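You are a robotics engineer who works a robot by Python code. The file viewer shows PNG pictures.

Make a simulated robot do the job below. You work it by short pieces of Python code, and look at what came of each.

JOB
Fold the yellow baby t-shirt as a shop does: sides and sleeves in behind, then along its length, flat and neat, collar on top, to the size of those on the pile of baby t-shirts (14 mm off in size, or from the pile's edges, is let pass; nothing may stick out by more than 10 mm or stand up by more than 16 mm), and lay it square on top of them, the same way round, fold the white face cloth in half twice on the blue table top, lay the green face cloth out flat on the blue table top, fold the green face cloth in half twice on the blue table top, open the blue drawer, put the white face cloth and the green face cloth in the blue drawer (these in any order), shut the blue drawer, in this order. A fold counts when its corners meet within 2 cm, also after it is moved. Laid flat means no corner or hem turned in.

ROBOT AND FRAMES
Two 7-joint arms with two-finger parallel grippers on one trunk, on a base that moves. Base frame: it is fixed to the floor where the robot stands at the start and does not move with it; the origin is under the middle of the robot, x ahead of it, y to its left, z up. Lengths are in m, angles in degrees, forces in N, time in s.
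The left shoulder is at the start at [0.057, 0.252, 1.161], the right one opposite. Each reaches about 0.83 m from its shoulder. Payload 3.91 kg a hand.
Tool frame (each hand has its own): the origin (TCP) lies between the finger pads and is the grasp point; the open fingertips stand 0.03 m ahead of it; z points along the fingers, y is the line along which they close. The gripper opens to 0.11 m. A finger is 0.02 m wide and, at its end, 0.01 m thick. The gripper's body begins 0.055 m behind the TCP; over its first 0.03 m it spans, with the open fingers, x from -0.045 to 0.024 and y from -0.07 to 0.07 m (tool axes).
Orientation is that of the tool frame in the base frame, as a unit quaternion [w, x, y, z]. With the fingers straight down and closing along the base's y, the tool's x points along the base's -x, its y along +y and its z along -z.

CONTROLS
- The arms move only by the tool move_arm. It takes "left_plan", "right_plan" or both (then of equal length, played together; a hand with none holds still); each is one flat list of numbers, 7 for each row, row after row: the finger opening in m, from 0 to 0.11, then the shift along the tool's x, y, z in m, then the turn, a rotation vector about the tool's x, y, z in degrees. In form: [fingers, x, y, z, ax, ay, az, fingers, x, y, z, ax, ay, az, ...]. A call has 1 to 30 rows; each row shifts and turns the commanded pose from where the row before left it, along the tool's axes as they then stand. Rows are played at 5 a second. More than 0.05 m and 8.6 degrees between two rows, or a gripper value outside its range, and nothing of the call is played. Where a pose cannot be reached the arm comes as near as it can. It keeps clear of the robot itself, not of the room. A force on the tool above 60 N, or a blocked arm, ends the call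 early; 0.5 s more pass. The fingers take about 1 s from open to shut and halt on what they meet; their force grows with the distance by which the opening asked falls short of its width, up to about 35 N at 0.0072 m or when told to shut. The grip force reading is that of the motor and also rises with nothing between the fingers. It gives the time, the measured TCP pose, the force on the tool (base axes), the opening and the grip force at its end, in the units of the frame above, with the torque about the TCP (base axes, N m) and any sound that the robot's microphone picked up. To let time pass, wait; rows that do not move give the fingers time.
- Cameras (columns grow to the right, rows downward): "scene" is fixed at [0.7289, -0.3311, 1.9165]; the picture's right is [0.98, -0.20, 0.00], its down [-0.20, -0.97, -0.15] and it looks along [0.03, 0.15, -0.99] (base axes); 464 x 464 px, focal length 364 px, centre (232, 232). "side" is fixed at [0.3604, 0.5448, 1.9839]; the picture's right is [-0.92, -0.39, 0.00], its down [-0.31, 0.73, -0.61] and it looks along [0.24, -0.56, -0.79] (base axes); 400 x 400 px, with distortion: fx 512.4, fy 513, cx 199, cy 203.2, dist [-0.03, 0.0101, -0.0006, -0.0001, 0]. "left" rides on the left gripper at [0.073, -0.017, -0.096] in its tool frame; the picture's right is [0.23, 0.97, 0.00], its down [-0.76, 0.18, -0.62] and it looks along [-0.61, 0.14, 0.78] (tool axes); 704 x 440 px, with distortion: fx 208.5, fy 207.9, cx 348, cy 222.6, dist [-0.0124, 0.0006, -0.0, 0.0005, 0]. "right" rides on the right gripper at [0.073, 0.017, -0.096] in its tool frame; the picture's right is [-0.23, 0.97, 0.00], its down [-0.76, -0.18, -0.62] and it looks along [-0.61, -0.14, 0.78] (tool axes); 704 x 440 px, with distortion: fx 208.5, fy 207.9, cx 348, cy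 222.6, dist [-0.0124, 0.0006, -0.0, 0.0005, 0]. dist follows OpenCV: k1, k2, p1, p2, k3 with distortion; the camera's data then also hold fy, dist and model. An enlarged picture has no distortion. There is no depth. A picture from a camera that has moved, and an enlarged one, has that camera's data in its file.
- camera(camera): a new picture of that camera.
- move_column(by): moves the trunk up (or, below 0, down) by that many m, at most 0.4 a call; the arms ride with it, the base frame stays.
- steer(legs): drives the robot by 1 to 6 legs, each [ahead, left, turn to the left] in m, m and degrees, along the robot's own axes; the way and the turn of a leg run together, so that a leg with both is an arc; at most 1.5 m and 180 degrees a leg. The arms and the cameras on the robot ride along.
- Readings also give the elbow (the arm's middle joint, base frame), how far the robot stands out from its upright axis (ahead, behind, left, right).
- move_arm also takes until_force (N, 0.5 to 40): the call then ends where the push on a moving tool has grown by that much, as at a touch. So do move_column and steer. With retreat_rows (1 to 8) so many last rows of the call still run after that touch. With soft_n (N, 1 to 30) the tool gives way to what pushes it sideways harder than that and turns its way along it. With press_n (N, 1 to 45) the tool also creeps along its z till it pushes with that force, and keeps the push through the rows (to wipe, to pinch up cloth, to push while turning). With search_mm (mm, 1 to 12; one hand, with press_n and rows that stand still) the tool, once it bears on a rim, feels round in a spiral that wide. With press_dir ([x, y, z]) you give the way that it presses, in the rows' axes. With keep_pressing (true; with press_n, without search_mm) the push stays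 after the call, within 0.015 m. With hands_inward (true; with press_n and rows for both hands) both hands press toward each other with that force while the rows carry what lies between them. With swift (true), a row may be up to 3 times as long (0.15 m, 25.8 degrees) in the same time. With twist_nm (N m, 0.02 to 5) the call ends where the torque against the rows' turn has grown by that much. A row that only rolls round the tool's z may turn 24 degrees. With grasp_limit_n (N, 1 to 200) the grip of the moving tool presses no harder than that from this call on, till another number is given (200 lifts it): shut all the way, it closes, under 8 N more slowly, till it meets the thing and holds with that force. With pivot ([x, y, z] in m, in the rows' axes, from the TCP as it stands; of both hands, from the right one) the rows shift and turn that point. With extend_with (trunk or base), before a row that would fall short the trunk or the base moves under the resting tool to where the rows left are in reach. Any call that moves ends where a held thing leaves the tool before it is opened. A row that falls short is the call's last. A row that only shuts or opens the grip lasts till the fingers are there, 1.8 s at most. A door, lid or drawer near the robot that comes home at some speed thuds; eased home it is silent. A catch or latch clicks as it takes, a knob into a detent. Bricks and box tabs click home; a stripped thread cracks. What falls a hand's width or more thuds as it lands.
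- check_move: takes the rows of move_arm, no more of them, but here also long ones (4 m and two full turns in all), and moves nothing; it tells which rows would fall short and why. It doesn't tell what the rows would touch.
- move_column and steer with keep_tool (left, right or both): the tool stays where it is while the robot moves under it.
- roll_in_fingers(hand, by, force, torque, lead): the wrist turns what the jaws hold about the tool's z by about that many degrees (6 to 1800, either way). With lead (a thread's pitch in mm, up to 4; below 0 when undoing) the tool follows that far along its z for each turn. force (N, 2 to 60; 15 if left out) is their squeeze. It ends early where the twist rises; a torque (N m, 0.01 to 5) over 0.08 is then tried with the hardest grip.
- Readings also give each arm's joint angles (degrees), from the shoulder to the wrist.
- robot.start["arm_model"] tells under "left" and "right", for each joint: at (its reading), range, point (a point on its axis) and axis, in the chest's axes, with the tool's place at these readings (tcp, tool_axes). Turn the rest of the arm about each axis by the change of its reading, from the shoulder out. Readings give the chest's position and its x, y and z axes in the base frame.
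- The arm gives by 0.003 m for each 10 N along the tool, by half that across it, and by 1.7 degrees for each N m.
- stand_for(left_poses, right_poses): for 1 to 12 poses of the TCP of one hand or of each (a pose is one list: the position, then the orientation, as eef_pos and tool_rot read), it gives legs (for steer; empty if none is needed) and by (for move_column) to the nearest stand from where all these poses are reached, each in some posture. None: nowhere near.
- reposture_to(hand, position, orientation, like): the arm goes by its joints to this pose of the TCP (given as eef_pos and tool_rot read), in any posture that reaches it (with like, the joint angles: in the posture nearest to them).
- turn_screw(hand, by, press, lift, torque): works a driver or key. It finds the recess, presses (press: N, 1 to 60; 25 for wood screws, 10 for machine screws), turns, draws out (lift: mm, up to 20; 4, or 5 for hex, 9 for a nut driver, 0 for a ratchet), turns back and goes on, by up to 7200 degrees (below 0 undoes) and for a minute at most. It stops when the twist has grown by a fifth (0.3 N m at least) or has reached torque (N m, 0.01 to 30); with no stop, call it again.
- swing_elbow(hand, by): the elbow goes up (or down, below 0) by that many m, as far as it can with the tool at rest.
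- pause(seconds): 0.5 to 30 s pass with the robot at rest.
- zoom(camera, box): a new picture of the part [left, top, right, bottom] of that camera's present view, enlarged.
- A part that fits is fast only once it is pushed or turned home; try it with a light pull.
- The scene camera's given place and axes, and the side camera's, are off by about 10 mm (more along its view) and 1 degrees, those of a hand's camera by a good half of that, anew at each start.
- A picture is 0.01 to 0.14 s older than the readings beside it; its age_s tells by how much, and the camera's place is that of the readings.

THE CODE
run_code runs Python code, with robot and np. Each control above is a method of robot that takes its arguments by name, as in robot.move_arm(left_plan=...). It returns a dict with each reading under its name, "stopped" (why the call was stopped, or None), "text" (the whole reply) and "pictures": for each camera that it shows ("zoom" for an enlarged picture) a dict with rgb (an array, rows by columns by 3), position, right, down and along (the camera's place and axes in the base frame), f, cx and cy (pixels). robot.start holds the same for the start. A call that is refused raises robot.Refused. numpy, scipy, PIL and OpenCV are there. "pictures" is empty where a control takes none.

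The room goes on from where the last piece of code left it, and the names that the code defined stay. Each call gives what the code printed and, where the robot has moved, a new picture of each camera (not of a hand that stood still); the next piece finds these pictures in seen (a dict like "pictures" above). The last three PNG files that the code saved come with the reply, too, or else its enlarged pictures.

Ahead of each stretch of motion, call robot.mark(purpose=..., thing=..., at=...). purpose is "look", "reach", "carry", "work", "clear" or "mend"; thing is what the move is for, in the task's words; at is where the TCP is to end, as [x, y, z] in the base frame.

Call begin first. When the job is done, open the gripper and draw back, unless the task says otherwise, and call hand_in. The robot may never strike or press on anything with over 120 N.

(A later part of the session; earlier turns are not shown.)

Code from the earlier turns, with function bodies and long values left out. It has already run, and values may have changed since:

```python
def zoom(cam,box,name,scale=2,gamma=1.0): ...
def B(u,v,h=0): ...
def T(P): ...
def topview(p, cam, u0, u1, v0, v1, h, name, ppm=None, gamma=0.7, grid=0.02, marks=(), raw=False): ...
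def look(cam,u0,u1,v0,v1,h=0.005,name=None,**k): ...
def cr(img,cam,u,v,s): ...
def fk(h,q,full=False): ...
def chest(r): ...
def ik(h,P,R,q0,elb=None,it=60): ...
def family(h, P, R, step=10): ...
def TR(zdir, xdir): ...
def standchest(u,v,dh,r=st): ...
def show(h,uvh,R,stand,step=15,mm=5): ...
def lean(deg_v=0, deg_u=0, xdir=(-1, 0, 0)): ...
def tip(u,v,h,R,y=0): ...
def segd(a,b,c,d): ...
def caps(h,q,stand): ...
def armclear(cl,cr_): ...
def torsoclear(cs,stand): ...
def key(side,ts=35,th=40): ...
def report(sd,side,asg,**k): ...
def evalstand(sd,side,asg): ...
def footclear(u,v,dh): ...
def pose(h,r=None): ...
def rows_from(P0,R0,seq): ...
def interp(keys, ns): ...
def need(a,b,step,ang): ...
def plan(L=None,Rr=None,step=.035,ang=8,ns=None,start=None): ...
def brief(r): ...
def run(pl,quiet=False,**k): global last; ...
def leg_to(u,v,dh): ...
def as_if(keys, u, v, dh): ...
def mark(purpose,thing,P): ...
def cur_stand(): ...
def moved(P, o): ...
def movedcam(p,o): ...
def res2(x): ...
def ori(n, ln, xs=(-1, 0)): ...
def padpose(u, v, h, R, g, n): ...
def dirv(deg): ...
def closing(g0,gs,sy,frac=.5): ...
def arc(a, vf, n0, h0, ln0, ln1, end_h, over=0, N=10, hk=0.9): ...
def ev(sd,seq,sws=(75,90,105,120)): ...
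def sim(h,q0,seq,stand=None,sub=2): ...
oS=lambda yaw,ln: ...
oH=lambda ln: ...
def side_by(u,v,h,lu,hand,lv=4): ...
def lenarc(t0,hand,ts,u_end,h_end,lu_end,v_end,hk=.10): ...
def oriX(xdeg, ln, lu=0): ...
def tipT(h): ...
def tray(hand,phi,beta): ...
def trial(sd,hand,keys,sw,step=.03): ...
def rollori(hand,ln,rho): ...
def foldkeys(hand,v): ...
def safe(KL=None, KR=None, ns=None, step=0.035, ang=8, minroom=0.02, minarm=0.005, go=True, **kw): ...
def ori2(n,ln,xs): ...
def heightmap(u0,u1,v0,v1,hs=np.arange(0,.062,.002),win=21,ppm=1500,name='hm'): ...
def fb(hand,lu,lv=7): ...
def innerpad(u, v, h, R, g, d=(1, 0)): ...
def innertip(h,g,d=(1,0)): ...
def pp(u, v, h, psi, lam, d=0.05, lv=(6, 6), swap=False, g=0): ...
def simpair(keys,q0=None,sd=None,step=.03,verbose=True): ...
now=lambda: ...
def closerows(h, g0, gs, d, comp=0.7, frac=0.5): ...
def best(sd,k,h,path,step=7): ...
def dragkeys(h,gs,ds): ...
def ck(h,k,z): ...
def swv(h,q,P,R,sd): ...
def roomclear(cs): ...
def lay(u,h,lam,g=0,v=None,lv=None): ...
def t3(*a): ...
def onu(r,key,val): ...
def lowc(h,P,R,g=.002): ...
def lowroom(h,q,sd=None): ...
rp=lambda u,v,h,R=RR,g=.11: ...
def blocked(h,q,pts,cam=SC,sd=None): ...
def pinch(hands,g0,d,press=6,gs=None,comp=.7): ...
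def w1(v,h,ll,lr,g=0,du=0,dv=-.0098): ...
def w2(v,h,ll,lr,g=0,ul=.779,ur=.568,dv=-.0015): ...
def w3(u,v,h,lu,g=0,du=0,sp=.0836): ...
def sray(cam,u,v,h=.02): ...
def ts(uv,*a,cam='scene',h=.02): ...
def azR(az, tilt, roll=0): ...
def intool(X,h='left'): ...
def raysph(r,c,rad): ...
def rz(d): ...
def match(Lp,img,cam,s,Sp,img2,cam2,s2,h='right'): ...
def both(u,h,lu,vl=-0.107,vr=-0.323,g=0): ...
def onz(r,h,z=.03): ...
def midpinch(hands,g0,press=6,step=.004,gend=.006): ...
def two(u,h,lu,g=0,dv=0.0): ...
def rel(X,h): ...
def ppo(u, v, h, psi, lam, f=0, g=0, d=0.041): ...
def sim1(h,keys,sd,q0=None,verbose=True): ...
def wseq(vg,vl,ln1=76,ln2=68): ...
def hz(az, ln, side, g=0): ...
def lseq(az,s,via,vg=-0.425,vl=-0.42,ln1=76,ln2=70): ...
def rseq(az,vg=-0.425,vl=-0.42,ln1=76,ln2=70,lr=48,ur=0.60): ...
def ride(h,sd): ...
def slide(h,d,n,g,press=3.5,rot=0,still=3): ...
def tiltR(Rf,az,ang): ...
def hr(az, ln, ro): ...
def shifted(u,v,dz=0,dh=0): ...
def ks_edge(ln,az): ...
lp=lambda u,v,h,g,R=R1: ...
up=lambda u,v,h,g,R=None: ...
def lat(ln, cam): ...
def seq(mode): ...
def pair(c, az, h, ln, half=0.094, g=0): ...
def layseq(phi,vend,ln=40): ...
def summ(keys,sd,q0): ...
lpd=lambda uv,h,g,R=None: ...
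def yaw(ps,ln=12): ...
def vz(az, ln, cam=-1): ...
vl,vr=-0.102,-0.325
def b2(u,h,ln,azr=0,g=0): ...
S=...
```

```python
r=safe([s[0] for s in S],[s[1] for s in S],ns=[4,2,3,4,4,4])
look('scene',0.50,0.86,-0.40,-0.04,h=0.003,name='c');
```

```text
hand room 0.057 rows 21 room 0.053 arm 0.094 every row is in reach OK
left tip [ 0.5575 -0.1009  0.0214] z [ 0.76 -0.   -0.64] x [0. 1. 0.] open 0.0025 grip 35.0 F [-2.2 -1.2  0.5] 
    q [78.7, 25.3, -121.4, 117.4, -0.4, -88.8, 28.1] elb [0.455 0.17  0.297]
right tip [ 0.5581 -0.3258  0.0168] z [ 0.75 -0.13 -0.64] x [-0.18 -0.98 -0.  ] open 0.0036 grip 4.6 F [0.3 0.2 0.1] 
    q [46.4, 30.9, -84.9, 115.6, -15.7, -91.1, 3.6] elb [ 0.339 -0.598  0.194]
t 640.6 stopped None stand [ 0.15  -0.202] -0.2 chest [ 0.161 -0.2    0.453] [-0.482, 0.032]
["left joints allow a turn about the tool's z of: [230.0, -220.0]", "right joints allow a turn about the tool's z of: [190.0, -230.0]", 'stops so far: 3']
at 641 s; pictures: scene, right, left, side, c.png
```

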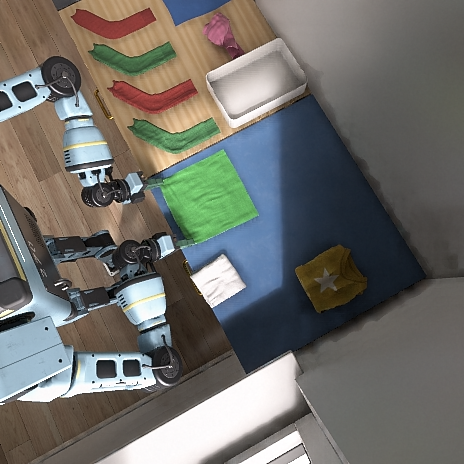

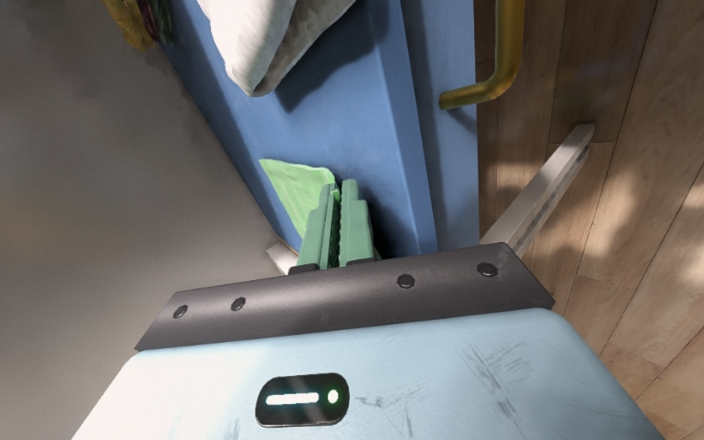

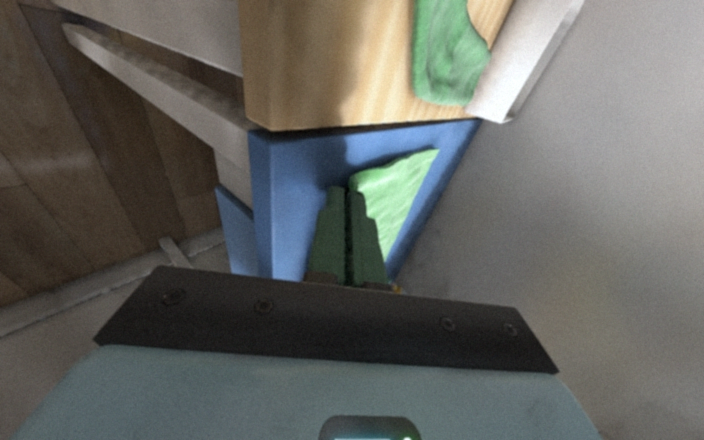

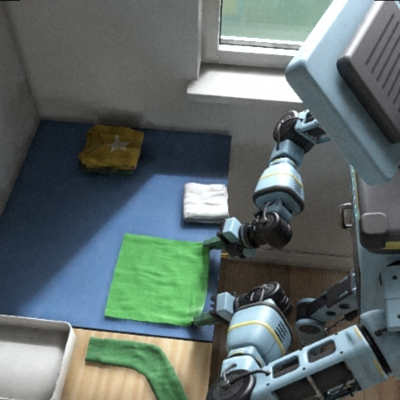

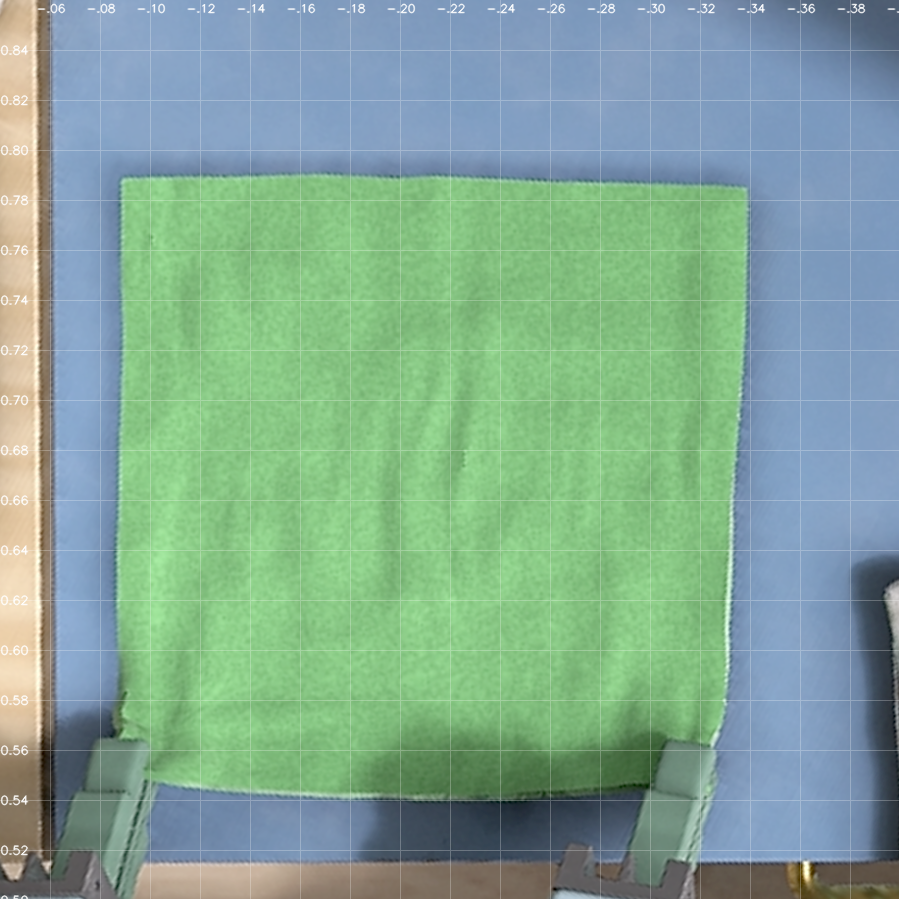

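```python
def b3(u,h,ln,azr,g,dv=0): return [padpose(u,vl+dv,h+.004,hz(0,ln,1),g,(1,0)),padpose(u,vr-dv,h,hz(azr,ln,-1),g,(1,0))]
mark('clear','green face cloth',B(0.52,-0.21,0.06))
S=[b3(0.555,0.014,50,-10,0.02,0.002),b3(0.555,0.014,50,-10,0.02,0.002),b3(0.528,0.014,50,-10,0.03,0.004),b2(0.55,0.065,35,-6,0.034),b2(0.64,0.075,8,0,0.034)]
r=safe([s[0] for s in S],[s[1] for s in S],ns=[2,2,3,3,5])
r=robot.pause(seconds=1.5);last=r
look('scene',0.50,0.86,-0.40,-0.04,h=0.003,name='c');
look('side',0.50,0.86,-0.40,-0.04,h=0.003,name='a');
```

```text
hand room 0.059 rows 15 room 0.041 arm 0.098 every row is in reach OK
left tip [ 0.6406 -0.1007  0.0776] z [ 0.15 -0.   -0.99] x [ 0.  1. -0.] open 0.0325 grip 0.1 F [-0.2 -0.3  0.5] 
    q [93.4, 26.1, -101.1, 94.7, 69.9, -72.4, -16.3] elb [0.487 0.17  0.38 ]
right tip [ 0.6402 -0.3238  0.0753] z [ 0.14 -0.   -0.99] x [ 0. -1.  0.] open 0.0342 grip 0.0 F [0.2 0.4 0.2] 
    q [65.6, 25.3, -63.3, 95.4, 48.5, -95.1, -32.6] elb [ 0.429 -0.571  0.26 ]
t 644.7 stopped None stand [ 0.15  -0.202] -0.2 chest [ 0.161 -0.2    0.453] [-0.482, 0.032]
["left joints allow a turn about the tool's z of: [160.0, -240.0]", "right joints allow a turn about the tool's z of: [240.0, -150.0]", 'stops so far: 3']
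at 646 s; pictures: scene, right, left, side, c.png, a.png
```

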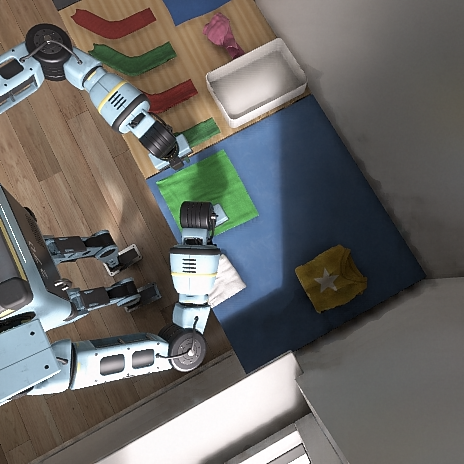

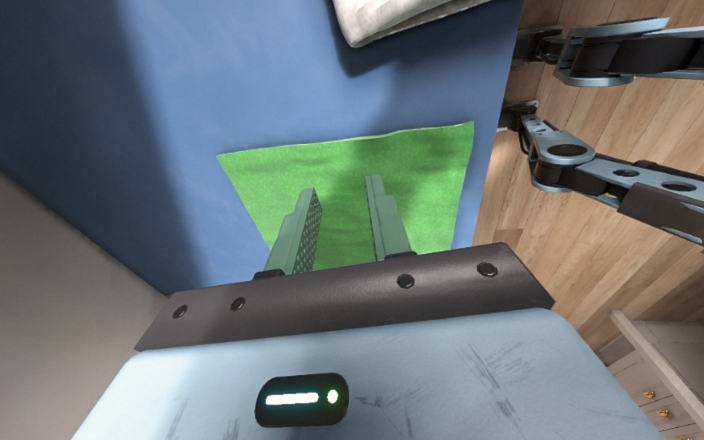

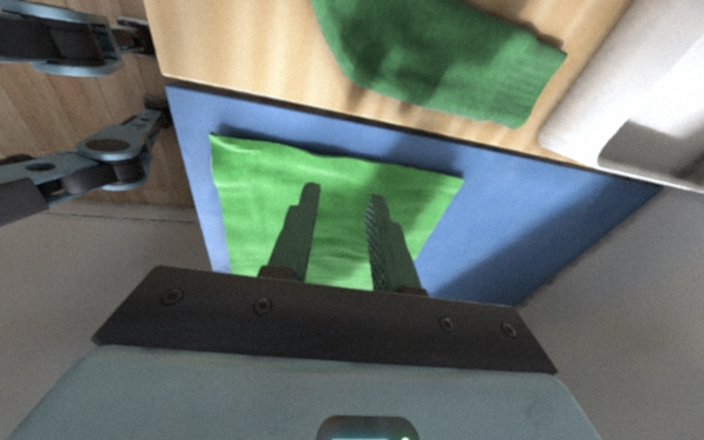

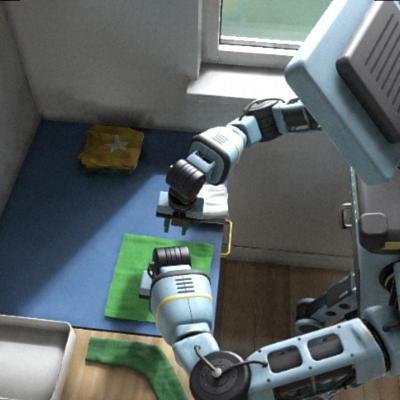

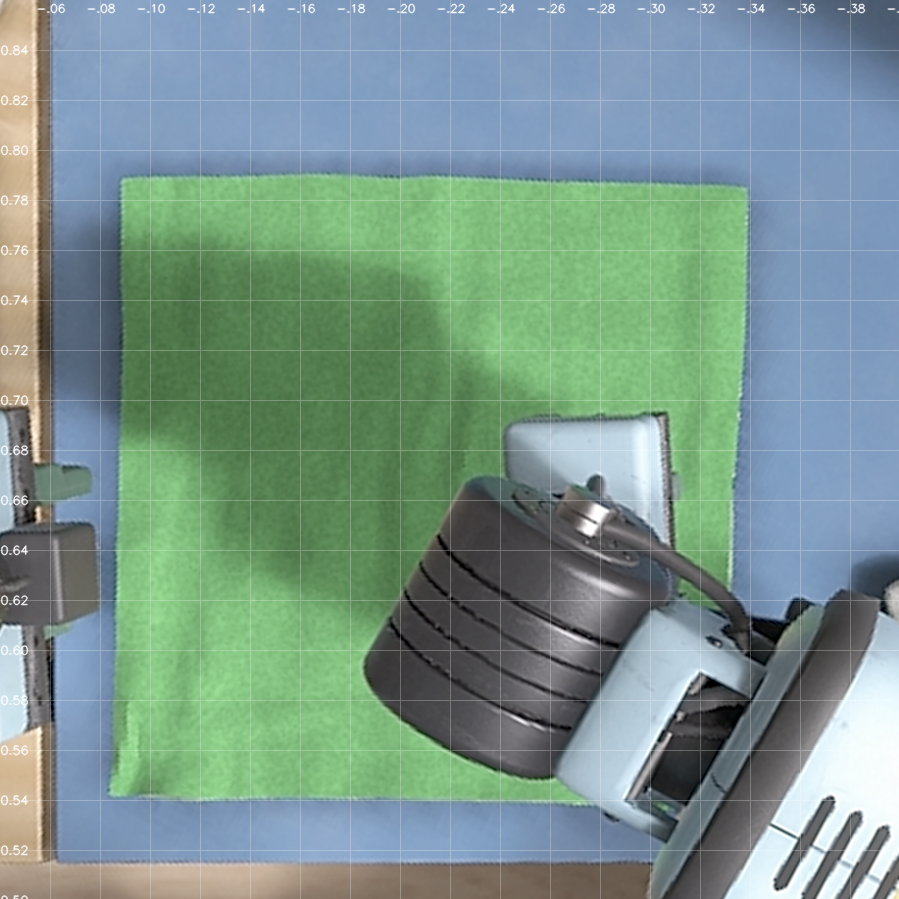

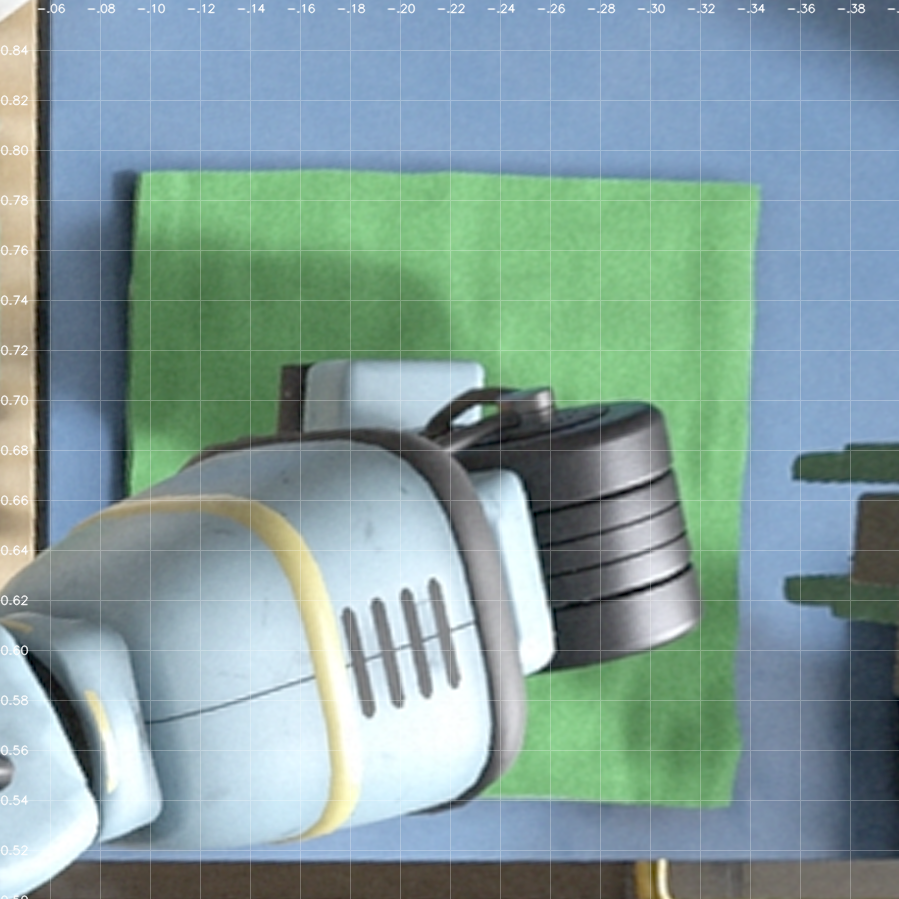

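```python
look('left',0.51,0.83,-0.22,-0.05,h=0.007,name='a');
look('right',0.51,0.83,-0.38,-0.21,h=0.004,name='b');
```

```text
at 646 s; pictures: a.png, b.png
```

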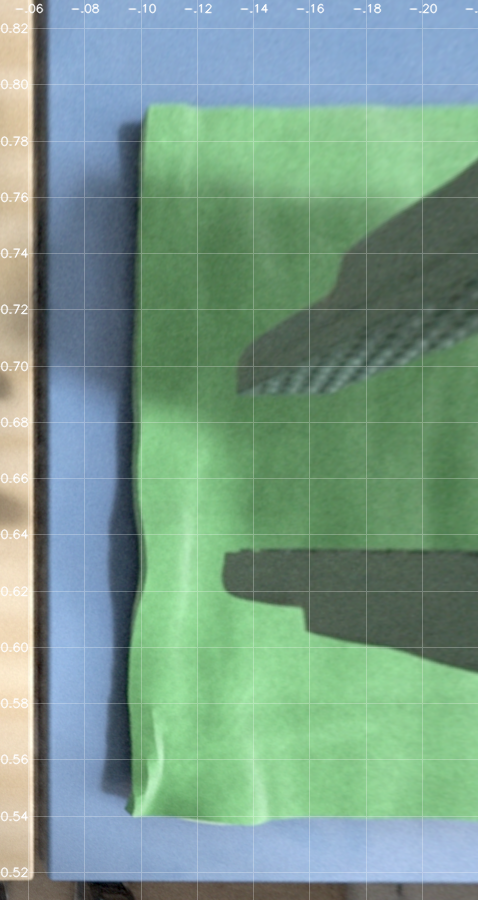

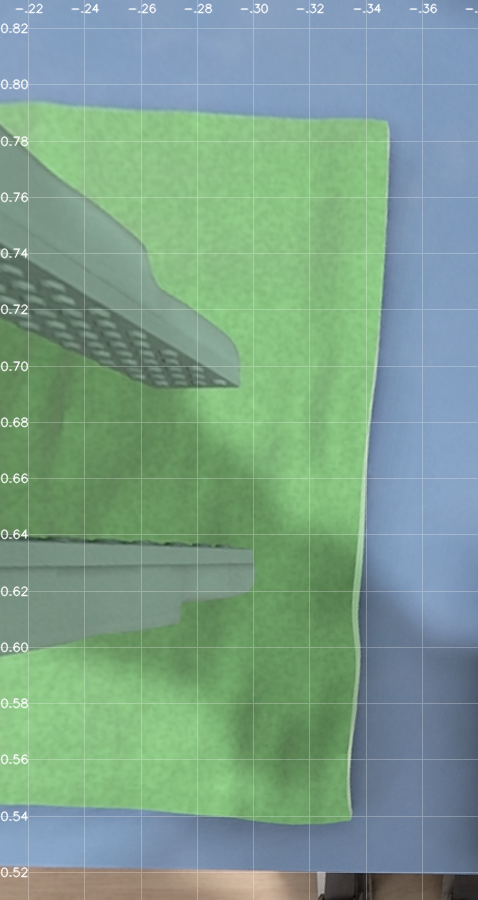

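```python
PL=(0.6655,-0.121);PR=(0.664,-0.310)
def pk(h,g,ln=0): return [(g,*tip(*PL,h+.004,hz(-1.5,ln,1))),(g,*tip(*PR,h,hz(-1.5,ln,-1)))]
half=0.0935
def lay2(phi,vend,uend=0.495):
    f=np.array([np.cos(np.radians(phi)),np.sin(np.radians(phi))]);ax=np.array([-f[1],f[0]])
    ctr=np.array([uend,vend])+0.124*ax; hold=ctr-0.045*f
    return [pair((0.665,-0.2155),-1.5,0.07,0,half),pair((0.66,-0.23),-20,0.135,3,half),pair(hold+0.135*f,phi,0.135,10,half),pair(hold+0.10*f,phi,0.095,16,half),pair(hold+0.05*f,phi,0.048,28,half),pair(hold,phi,0.017,42,half)],hold,f
LS,hold,fL=lay2(-72,-0.27)
simpair([now(),pk(0.03,0.034),pk(0.005,0.034)]+LS+[pair(hold-0.035*fL,-72,0.03,42,half)]);
```

```text
1 n 2 err 0.000 0.000 arm 0.089 room 0.105 torso 0.092 [  89   17 -100   74   79  -72  -31] [ 67  17 -64  76  52 -92 -40]
2 n 1 err 0.000 0.000 arm 0.089 room 0.080 torso 0.089 [  87   15 -101   70   78  -70  -32] [ 66  16 -65  72  51 -89 -41]
3 n 3 err 0.000 0.000 arm 0.087 room 0.092 torso 0.090 [ 93  18 -99  77  81 -76 -30] [ 69  18 -62  80  54 -97 -37]
4 n 3 err 0.000 0.000 arm 0.085 room 0.114 torso 0.092 [ 99  16 -96  76  84 -79 -49] [  68   22  -57   97   54 -108  -12]
5 n 7 err 0.000 0.000 arm 0.066 room 0.086 torso 0.031 [  96  -10  -92   39   89  -74 -113] [  68   29  -65  114   56 -115   54]
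6 n 2 err 0.000 0.000 arm 0.073 room 0.099 torso 0.046 [  92    3  -93   57   86  -64 -108] [  68   22  -74  109   49 -115   59]
7 n 3 err 0.000 0.000 arm 0.076 room 0.109 torso 0.071 [  84   18  -92   72   82  -49 -109] [  72    8  -90   96   47 -115   68]
8 n 3 err 0.000 0.000 arm 0.072 room 0.065 torso 0.029 [  73   30  -87   78   89  -35 -126] [  74   -9 -106   76   51 -115   74]
9 n 2 err 0.000 0.000 arm 0.071 room 0.068 torso 0.015 [  73   36  -86   84   90  -35 -126] [  76  -15 -107   72   56 -115   76]
at 646 s; pictures: none, as the robot has not moved
```

```python
mark('reach','green face cloth: its middle line',B(0.665,-0.215,0.033))
S=[pk(0.028,0.034),pk(0.0065,0.034)]
r=safe([s[0] for s in S],[s[1] for s in S],ns=[3,3])
mark('work','green face cloth: first fold',B(0.665,-0.215,0.033))
r=midpinch(('left','right'),0.034)
zoom('left',[250,100,450,260],'a',scale=1.5,gamma=0.9);
zoom('right',[250,100,450,260],'b',scale=1.5,gamma=0.9);
look('scene',0.50,0.86,-0.40,-0.04,h=0.003,name='c');
```

```text
hand room 0.087 rows 6 room 0.082 arm 0.089 every row is in reach OK
left tip [ 0.6652 -0.1208  0.012 ] z [-0.01  0.   -1.  ] x [0.02 1.   0.  ] open 0.0325 grip 0.0 F [-0.3 -0.2  0.1] 
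    q [86.9, 15.1, -100.9, 70.0, 78.6, -70.2, -32.4] elb [0.493 0.108 0.343]
right tip [ 0.6639 -0.3106  0.0067] z [ 0.  0. -1.] x [-0.03 -1.   -0.  ] open 0.0342 grip 0.1 F [0.3 0.3 0.4] 
    q [65.3, 16.4, -64.3, 72.5, 50.8, -88.8, -41.2] elb [ 0.439 -0.521  0.251]
t 648.6 stopped None stand [ 0.15  -0.202] -0.2 chest [ 0.161 -0.2    0.453] [-0.482, 0.032]
["left joints allow a turn about the tool's z of: [140.0, -210.0]", "right joints allow a turn about the tool's z of: [250.0, -140.0]", 'stops so far: 3']
left pressed [ 0.6655 -0.1215  0.0086] F [-0.2  0.9  6.2]
right pressed [ 0.6645 -0.31    0.0024] F [-0.2 -1.1  5.9]
left tip [ 0.6654 -0.1222  0.0085] z [-0.    0.01 -1.  ] x [0.02 1.   0.01] open 0.0039 grip 35.2 F [ 0.2 -1.2  5.8] 
    q [86.4, 14.7, -100.7, 69.3, 78.1, -70.2, -32.7] elb [0.493 0.106 0.34 ]
right tip [ 0.6642 -0.3095  0.0024] z [ 0.  0. -1.] x [-0.02 -1.   -0.  ] open 0.0039 grip 34.6 F [-0.5  0.8  5.6] 
    q [65.0, 16.0, -64.4, 71.6, 50.4, -88.2, -41.6] elb [ 0.439 -0.519  0.249]
t 653.6 stopped None stand [ 0.15  -0.202] -0.2 chest [ 0.16  -0.2    0.454] [-0.482, 0.032]
["left joints allow a turn about the tool's z of: [140.0, -210.0]", "right joints allow a turn about the tool's z of: [250.0, -140.0]", 'stops so far: 3']
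at 654 s; pictures: scene, right, left, side, a.png, b.png, c.png
```

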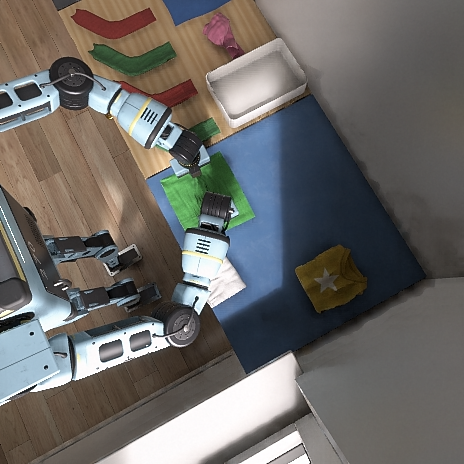

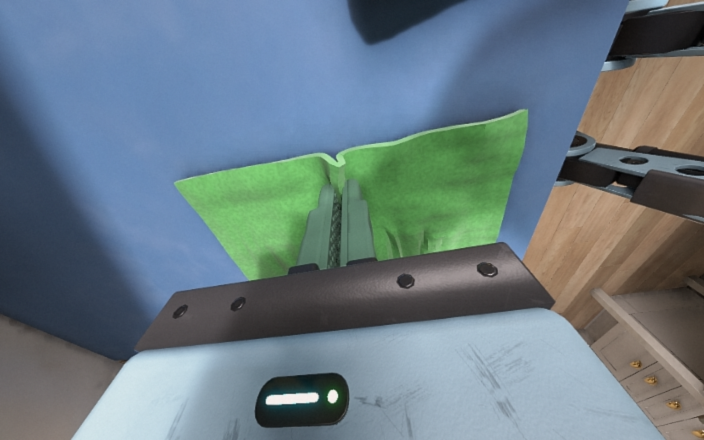

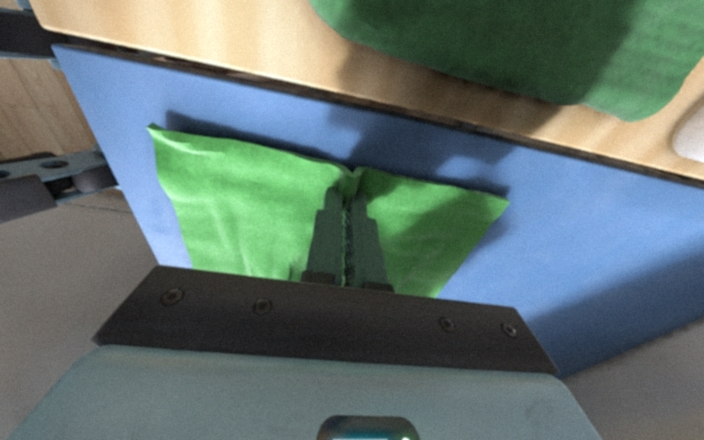

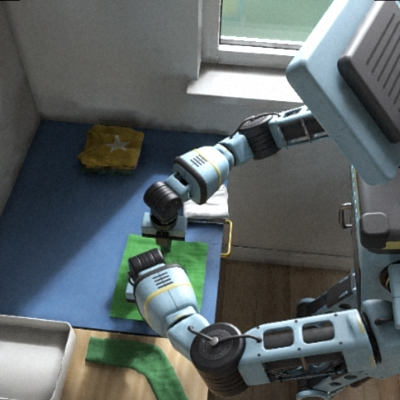

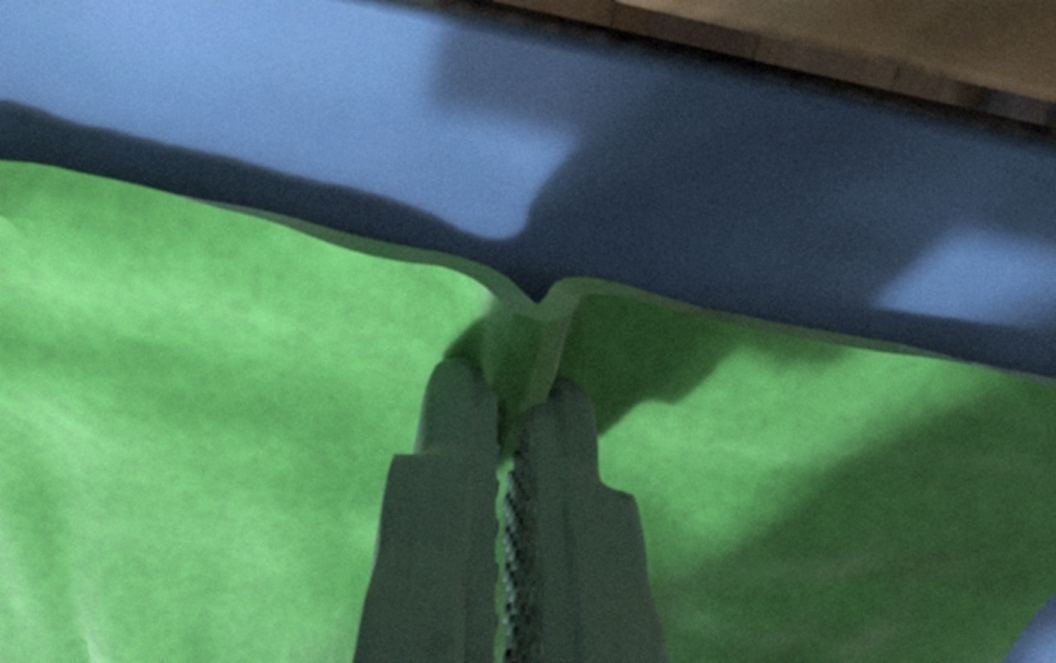

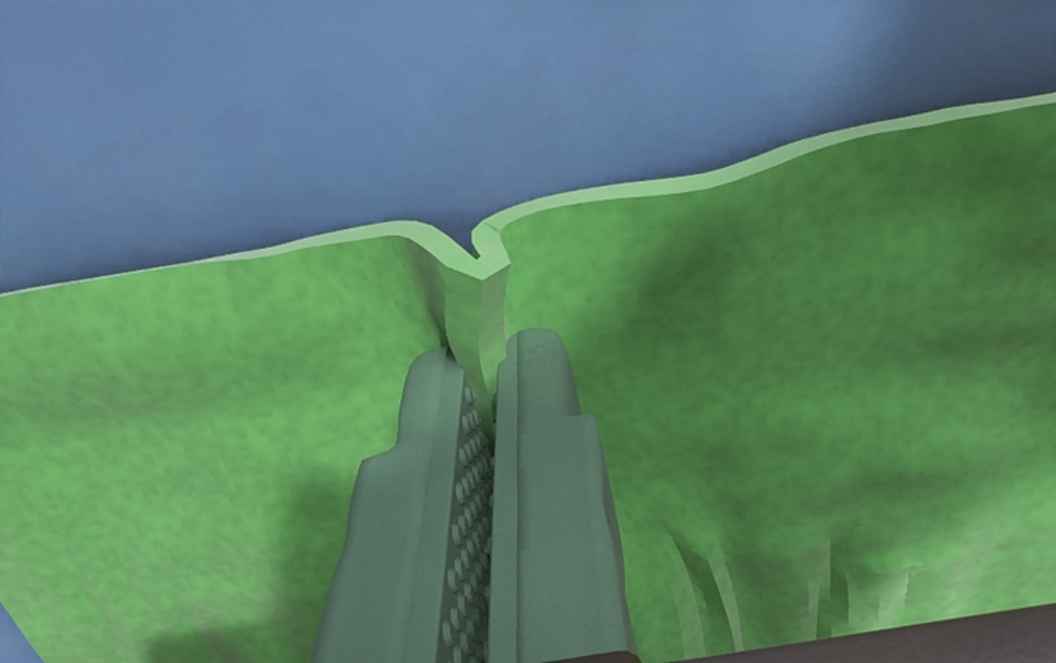

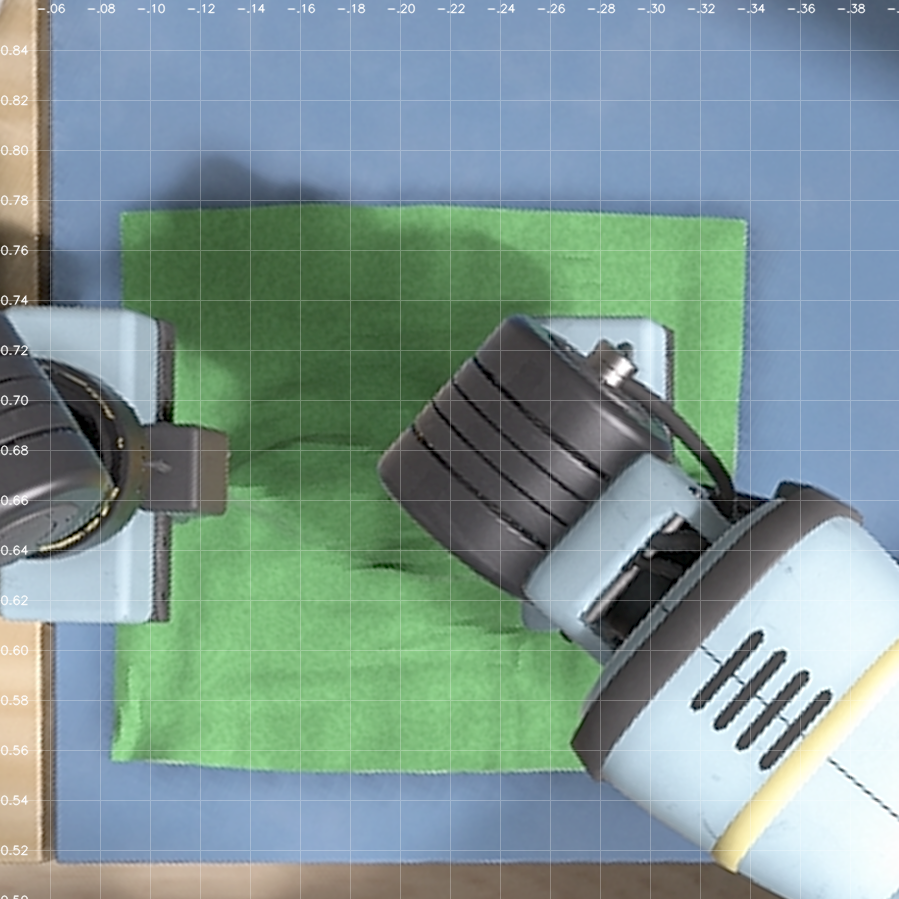

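```python
LS,hold,fL=lay2(-70,-0.268)
mark('work','green face cloth: first fold',B(hold[0],hold[1],0.04))
S=[pair((0.665,-0.2157),-1,0.06,0,0.094),pair((0.662,-0.22),-6,0.125,2,0.094),pair((0.652,-0.27),-38,0.14,6,0.094),pair(hold+0.135*fL,-70,0.135,10,0.094)]
r=safe([s[0] for s in S],[s[1] for s in S],ns=[4,4,6,6])
zoom('left',[150,20,550,280],'a',scale=1.5,gamma=0.9);
zoom('right',[150,20,550,280],'b',scale=1.5,gamma=0.9);
```

```text
hand room 0.096 rows 20 room 0.087 arm 0.071 every row is in reach OK
left tip [ 0.7311 -0.2766  0.1365] z [ 0.06 -0.16 -0.98] x [0.94 0.35 0.  ] open 0.0036 grip 34.6 F [-0.7 -0.5  0.4] 
    q [95.6, -7.5, -92.0, 42.7, 87.8, -73.2, -109.5] elb [ 0.503 -0.023  0.394]
right tip [ 0.5543 -0.3427  0.1315] z [ 0.06 -0.16 -0.98] x [-0.94 -0.34  0.  ] open 0.0039 grip 35.4 F [0.5 0.3 0.2] 
    q [82.2, 31.7, -81.6, 113.2, 65.7, -102.5, 58.5] elb [ 0.456 -0.604  0.337]
t 658.2 stopped None stand [ 0.15  -0.202] -0.2 chest [ 0.161 -0.2    0.453] [-0.482, 0.032]
["left joints allow a turn about the tool's z of: [60.0, -280.0]", "right joints allow a turn about the tool's z of: [120.0, -230.0]", 'stops so far: 3']
at 659 s; pictures: scene, right, left, side, a.png, b.png
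```

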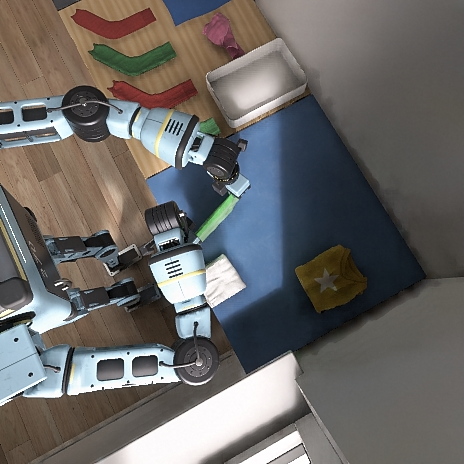

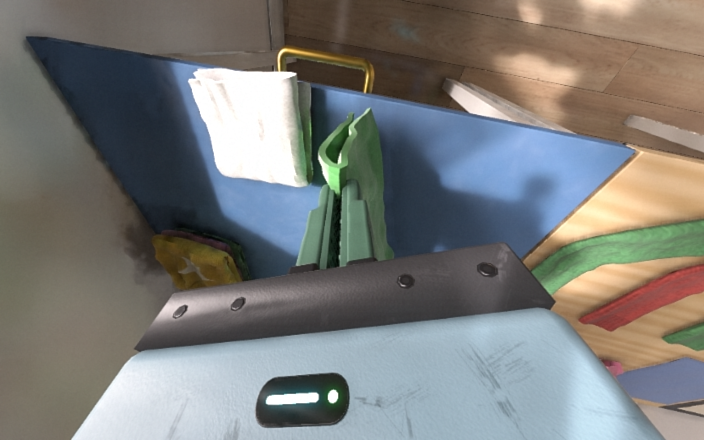

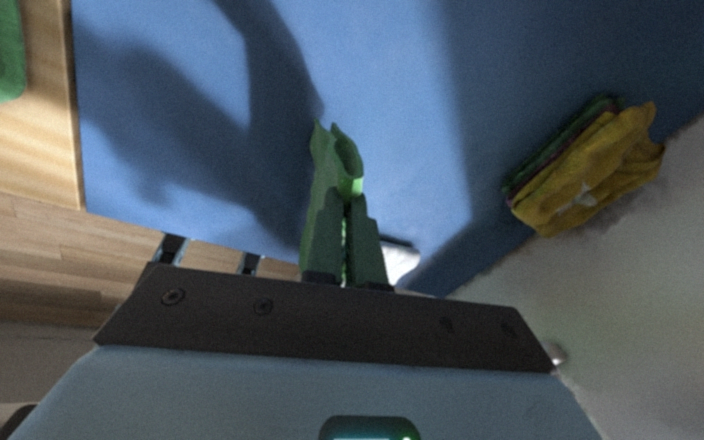

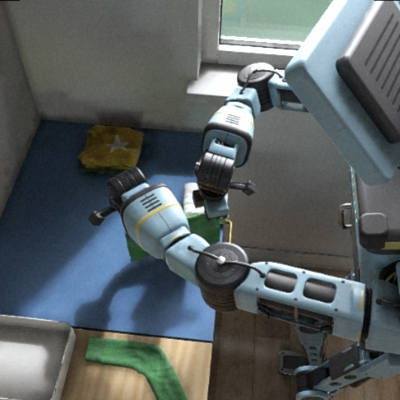

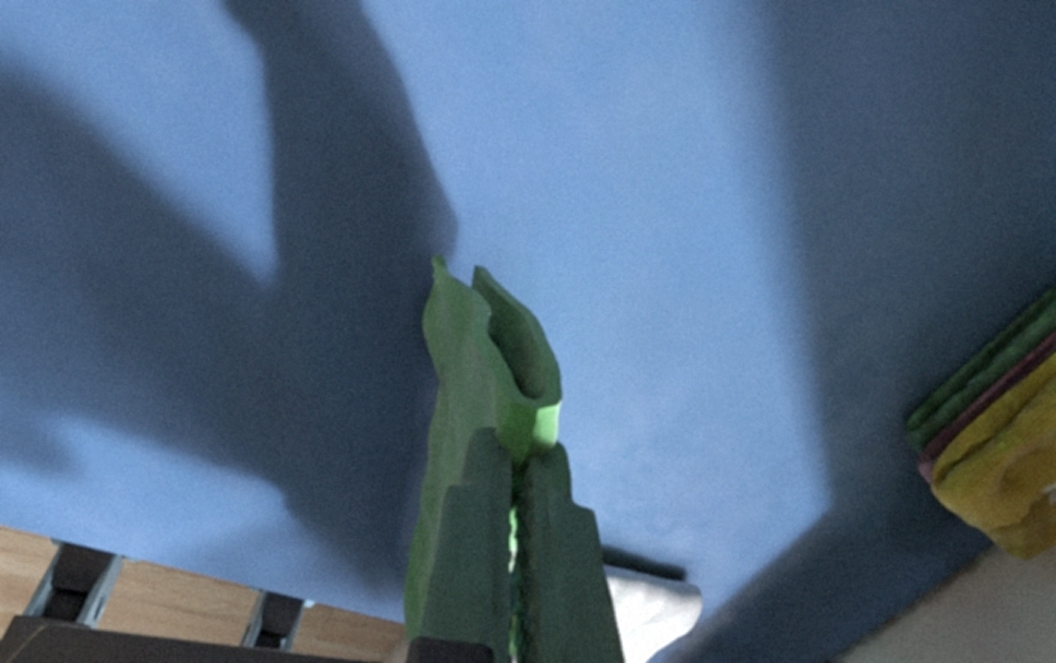

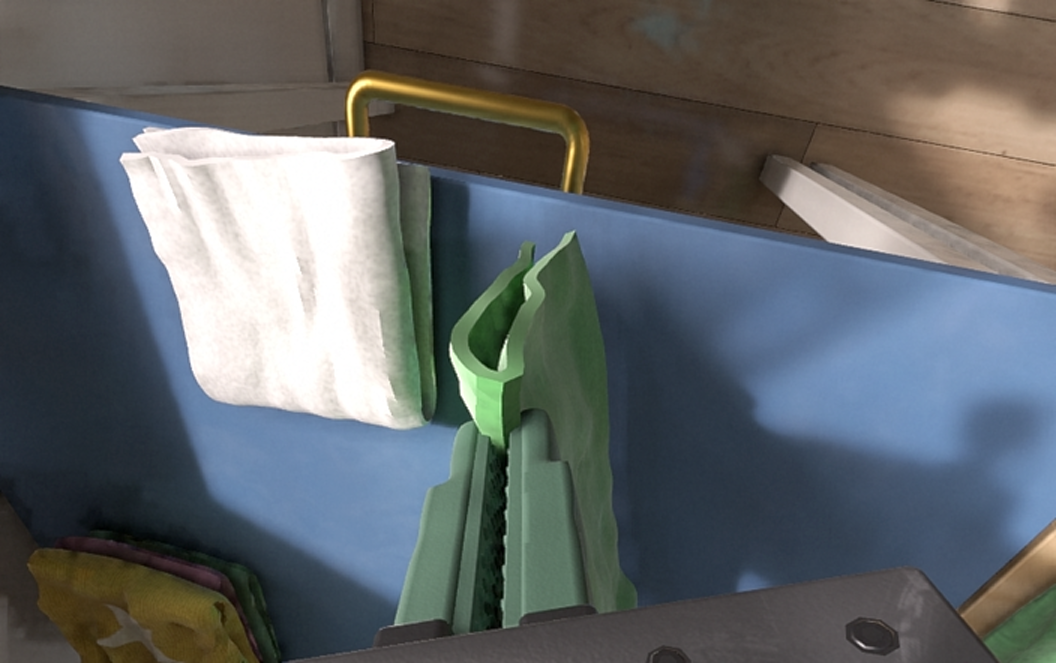

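```python
_,hold2,fL=lay2(-70,-0.243,0.494)
c0=hold+0.135*fL
w=lambda s: hold2+(c0-hold2)*s
S=[pair(w(0.83),-70,0.112,14,0.094),pair(w(0.52),-70,0.07,22,0.094),pair(w(0.22),-70,0.03,34,0.094),pair(w(0),-70,0.017,42,0.094)]
simpair([now()]+S+[pair(hold2-0.035*fL,-70,0.03,42,0.094)]);
```

```text
1 n 2 err 0.000 0.000 arm 0.076 room 0.124 torso 0.049 [  93    2  -93   56   86  -68 -105] [  81   25  -85  111   62 -105   63]
2 n 3 err 0.000 0.000 arm 0.079 room 0.136 torso 0.071 [  88   15  -93   71   82  -56 -104] [  79   13  -92  102   56 -108   69]
3 n 3 err 0.000 0.000 arm 0.078 room 0.087 torso 0.046 [  79   28  -90   79   82  -41 -112] [  75   -3 -100   85   51 -112   72]
4 n 2 err 0.000 0.000 arm 0.074 room 0.065 torso 0.017 [  73   35  -87   82   89  -33 -125] [  73  -14 -105   71   49 -115   72]
5 n 2 err 0.000 0.000 arm 0.072 room 0.068 torso 0.004 [  73   41  -86   87   91  -34 -126] [  74  -20 -107   67   53 -115   73]
at 659 s; pictures: none, as the robot has not moved
```

```python
S=[pair(w(0.83),-70,0.112,14,0.094),pair(w(0.52),-70,0.07,21,0.094),pair(w(0.22),-70,0.03,31,0.094),pair(w(0),-70,0.017,37,0.094)]
r=safe([s[0] for s in S],[s[1] for s in S],ns=[3,4,4,4])
look('scene',0.45,0.79,-0.38,-0.06,h=0.008,name='c');
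zoom('left',[200,20,600,280],'a',scale=1.5,gamma=0.9);
zoom('right',[120,20,520,280],'b',scale=1.5,gamma=0.9);
```

```text
hand room 0.051 rows 15 room 0.072 arm 0.075 every row is in reach OK
left tip [ 0.684  -0.1259  0.0207] z [ 0.2  -0.57 -0.8 ] x [0.94 0.34 0.  ] open 0.0036 grip 34.9 F [-0.7 -1.2 -0.3] 
    q [74.4, 33.2, -87.7, 81.2, 84.8, -38.2, -119.7] elb [0.438 0.207 0.301]
right tip [ 0.5066 -0.1907  0.017 ] z [ 0.2  -0.57 -0.8 ] x [-0.94 -0.34 -0.  ] open 0.0039 grip 34.8 F [0.  0.1 0.4] 
    q [80.9, -13.0, -112.2, 75.6, 62.1, -105.5, 77.1] elb [ 0.465 -0.351  0.31 ]
t 663.6 stopped None stand [ 0.15  -0.202] -0.2 chest [ 0.16  -0.2    0.453] [-0.482, 0.032]
["left joints allow a turn about the tool's z of: [50.0, -290.0]", "right joints allow a turn about the tool's z of: [100.0, -150.0]", 'stops so far: 3']
at 664 s; pictures: scene, right, left, side, c.png, a.png, b.png
```

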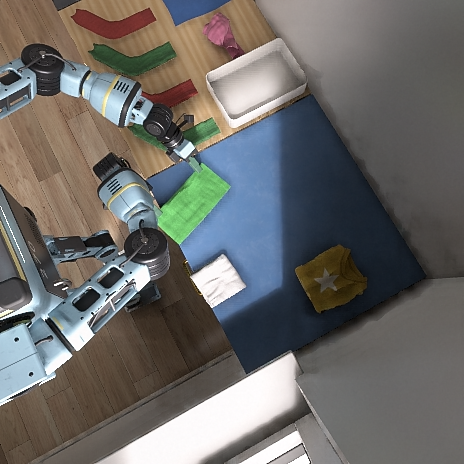

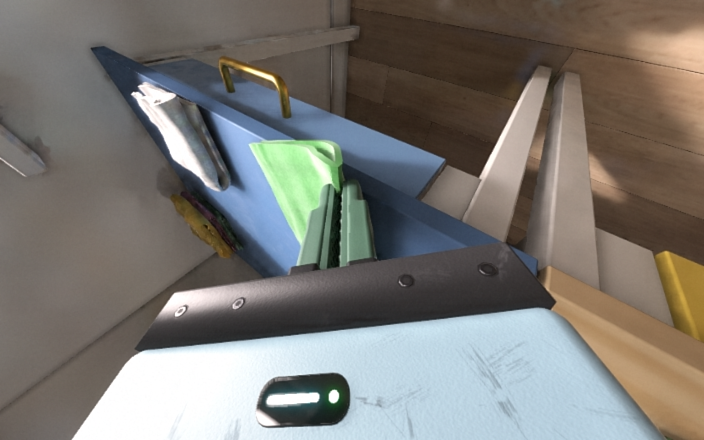

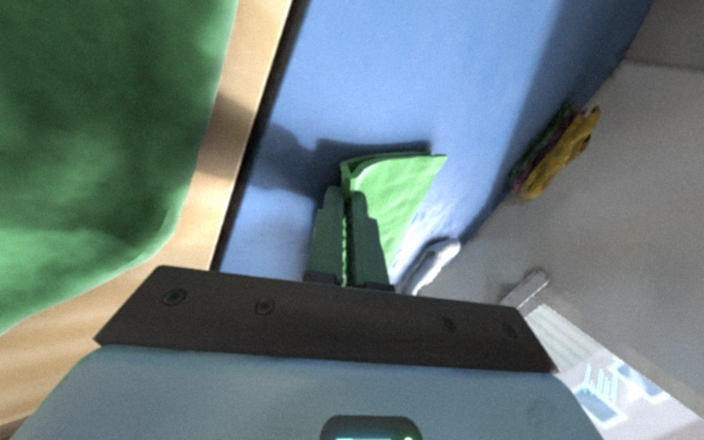

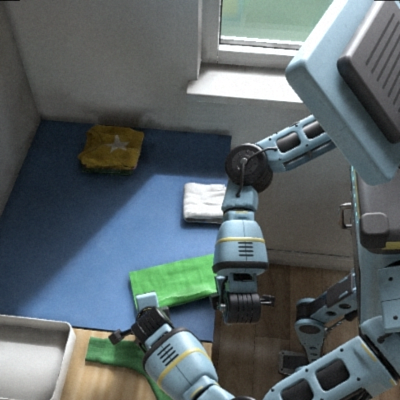

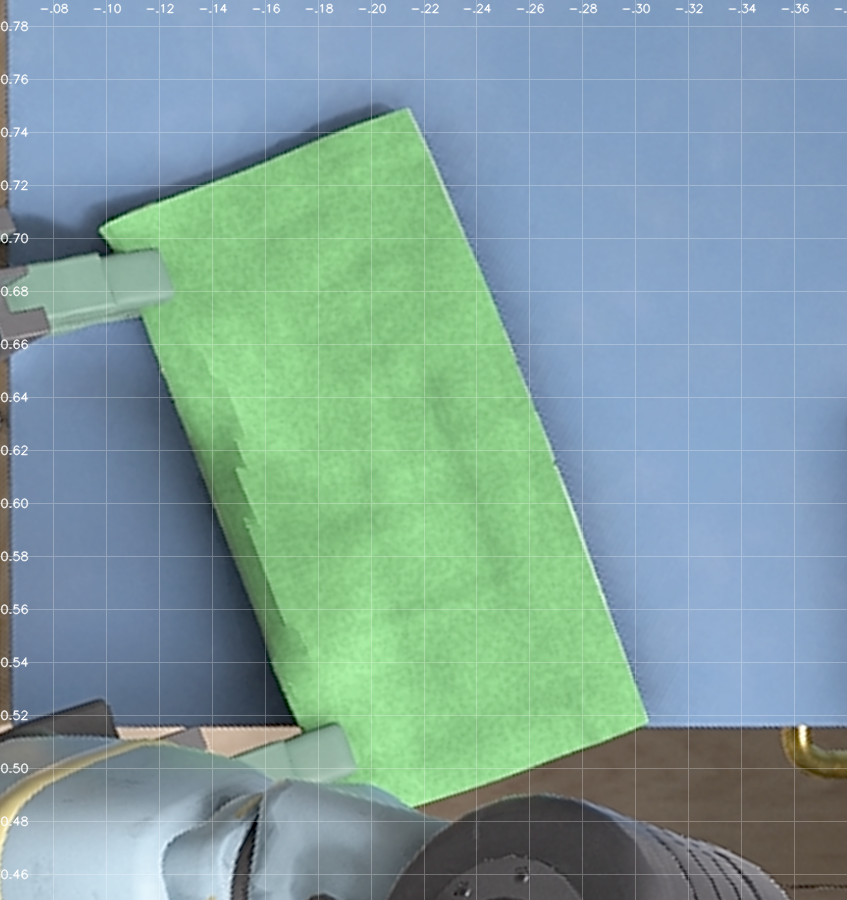

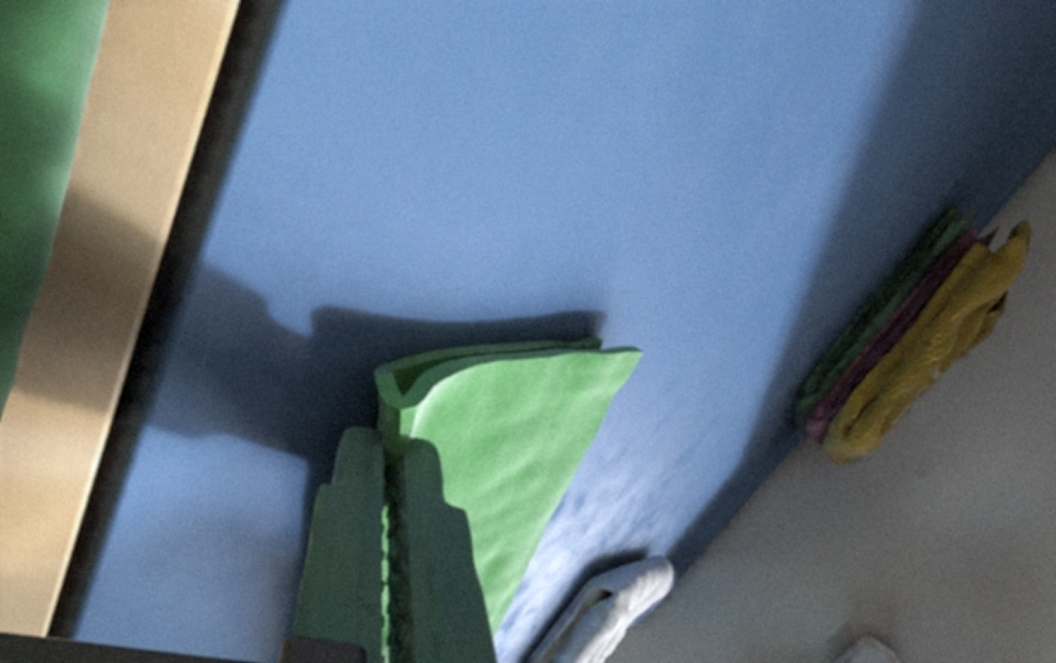

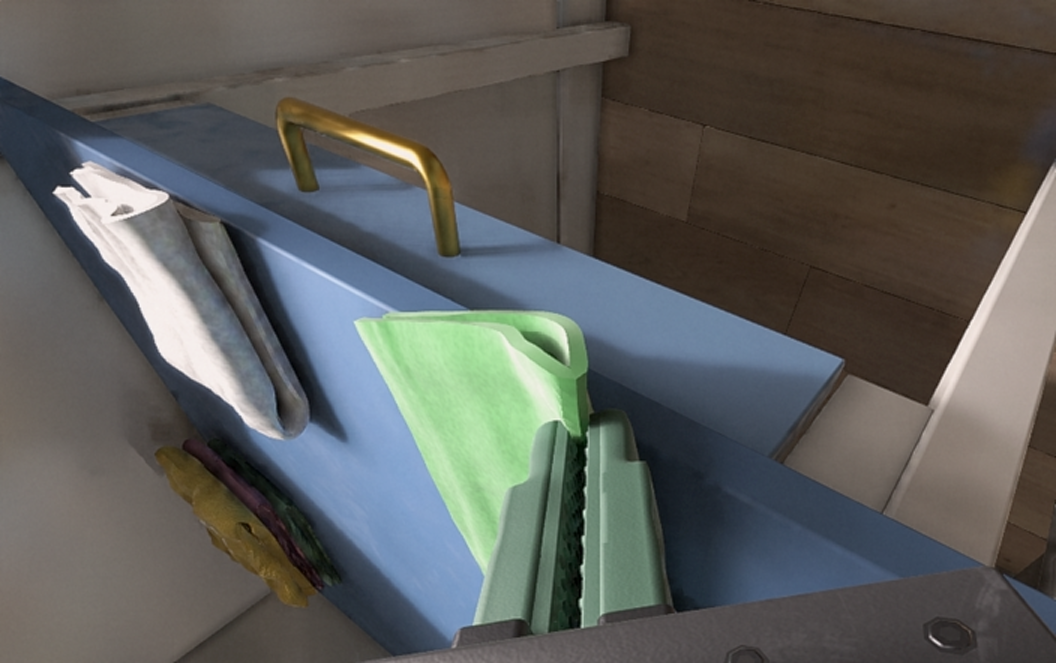

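```python
print('far top',ts((0.7485,-0.214),('a','left',640,351,1.5),h=0.008))
for h in (0.005,0.007,0.009): print('far low',onu(cr('a','left',599,342,1.5),'h',h))
print('near top',ts((0.518,-0.305),('b','right',356,321,1.5),h=0.008))
for h in (0.002,0.004): print('near low',onu(cr('b','right',385,314,1.5),'h',h))
zoom('right',[240,120,300,165],'b',scale=1.5,gamma=0.9);
zoom('left',[405,135,465,180],'a',scale=1.5,gamma=0.9);
```

```text
far top (array([ 0.7462, -0.2186,  0.0253]), array([0., 0.]))
far low [ 0.7437 -0.2284  0.005 ]
far low [ 0.7433 -0.2244  0.007 ]
far low [ 0.7429 -0.2204  0.009 ]
near top (array([ 0.5166, -0.306 ,  0.009 ]), array([0.0017, 0.0017]))
near low [ 0.5119 -0.2975  0.002 ]
near low [ 0.5099 -0.2944  0.004 ]
at 664 s; pictures: b.png, a.png
```

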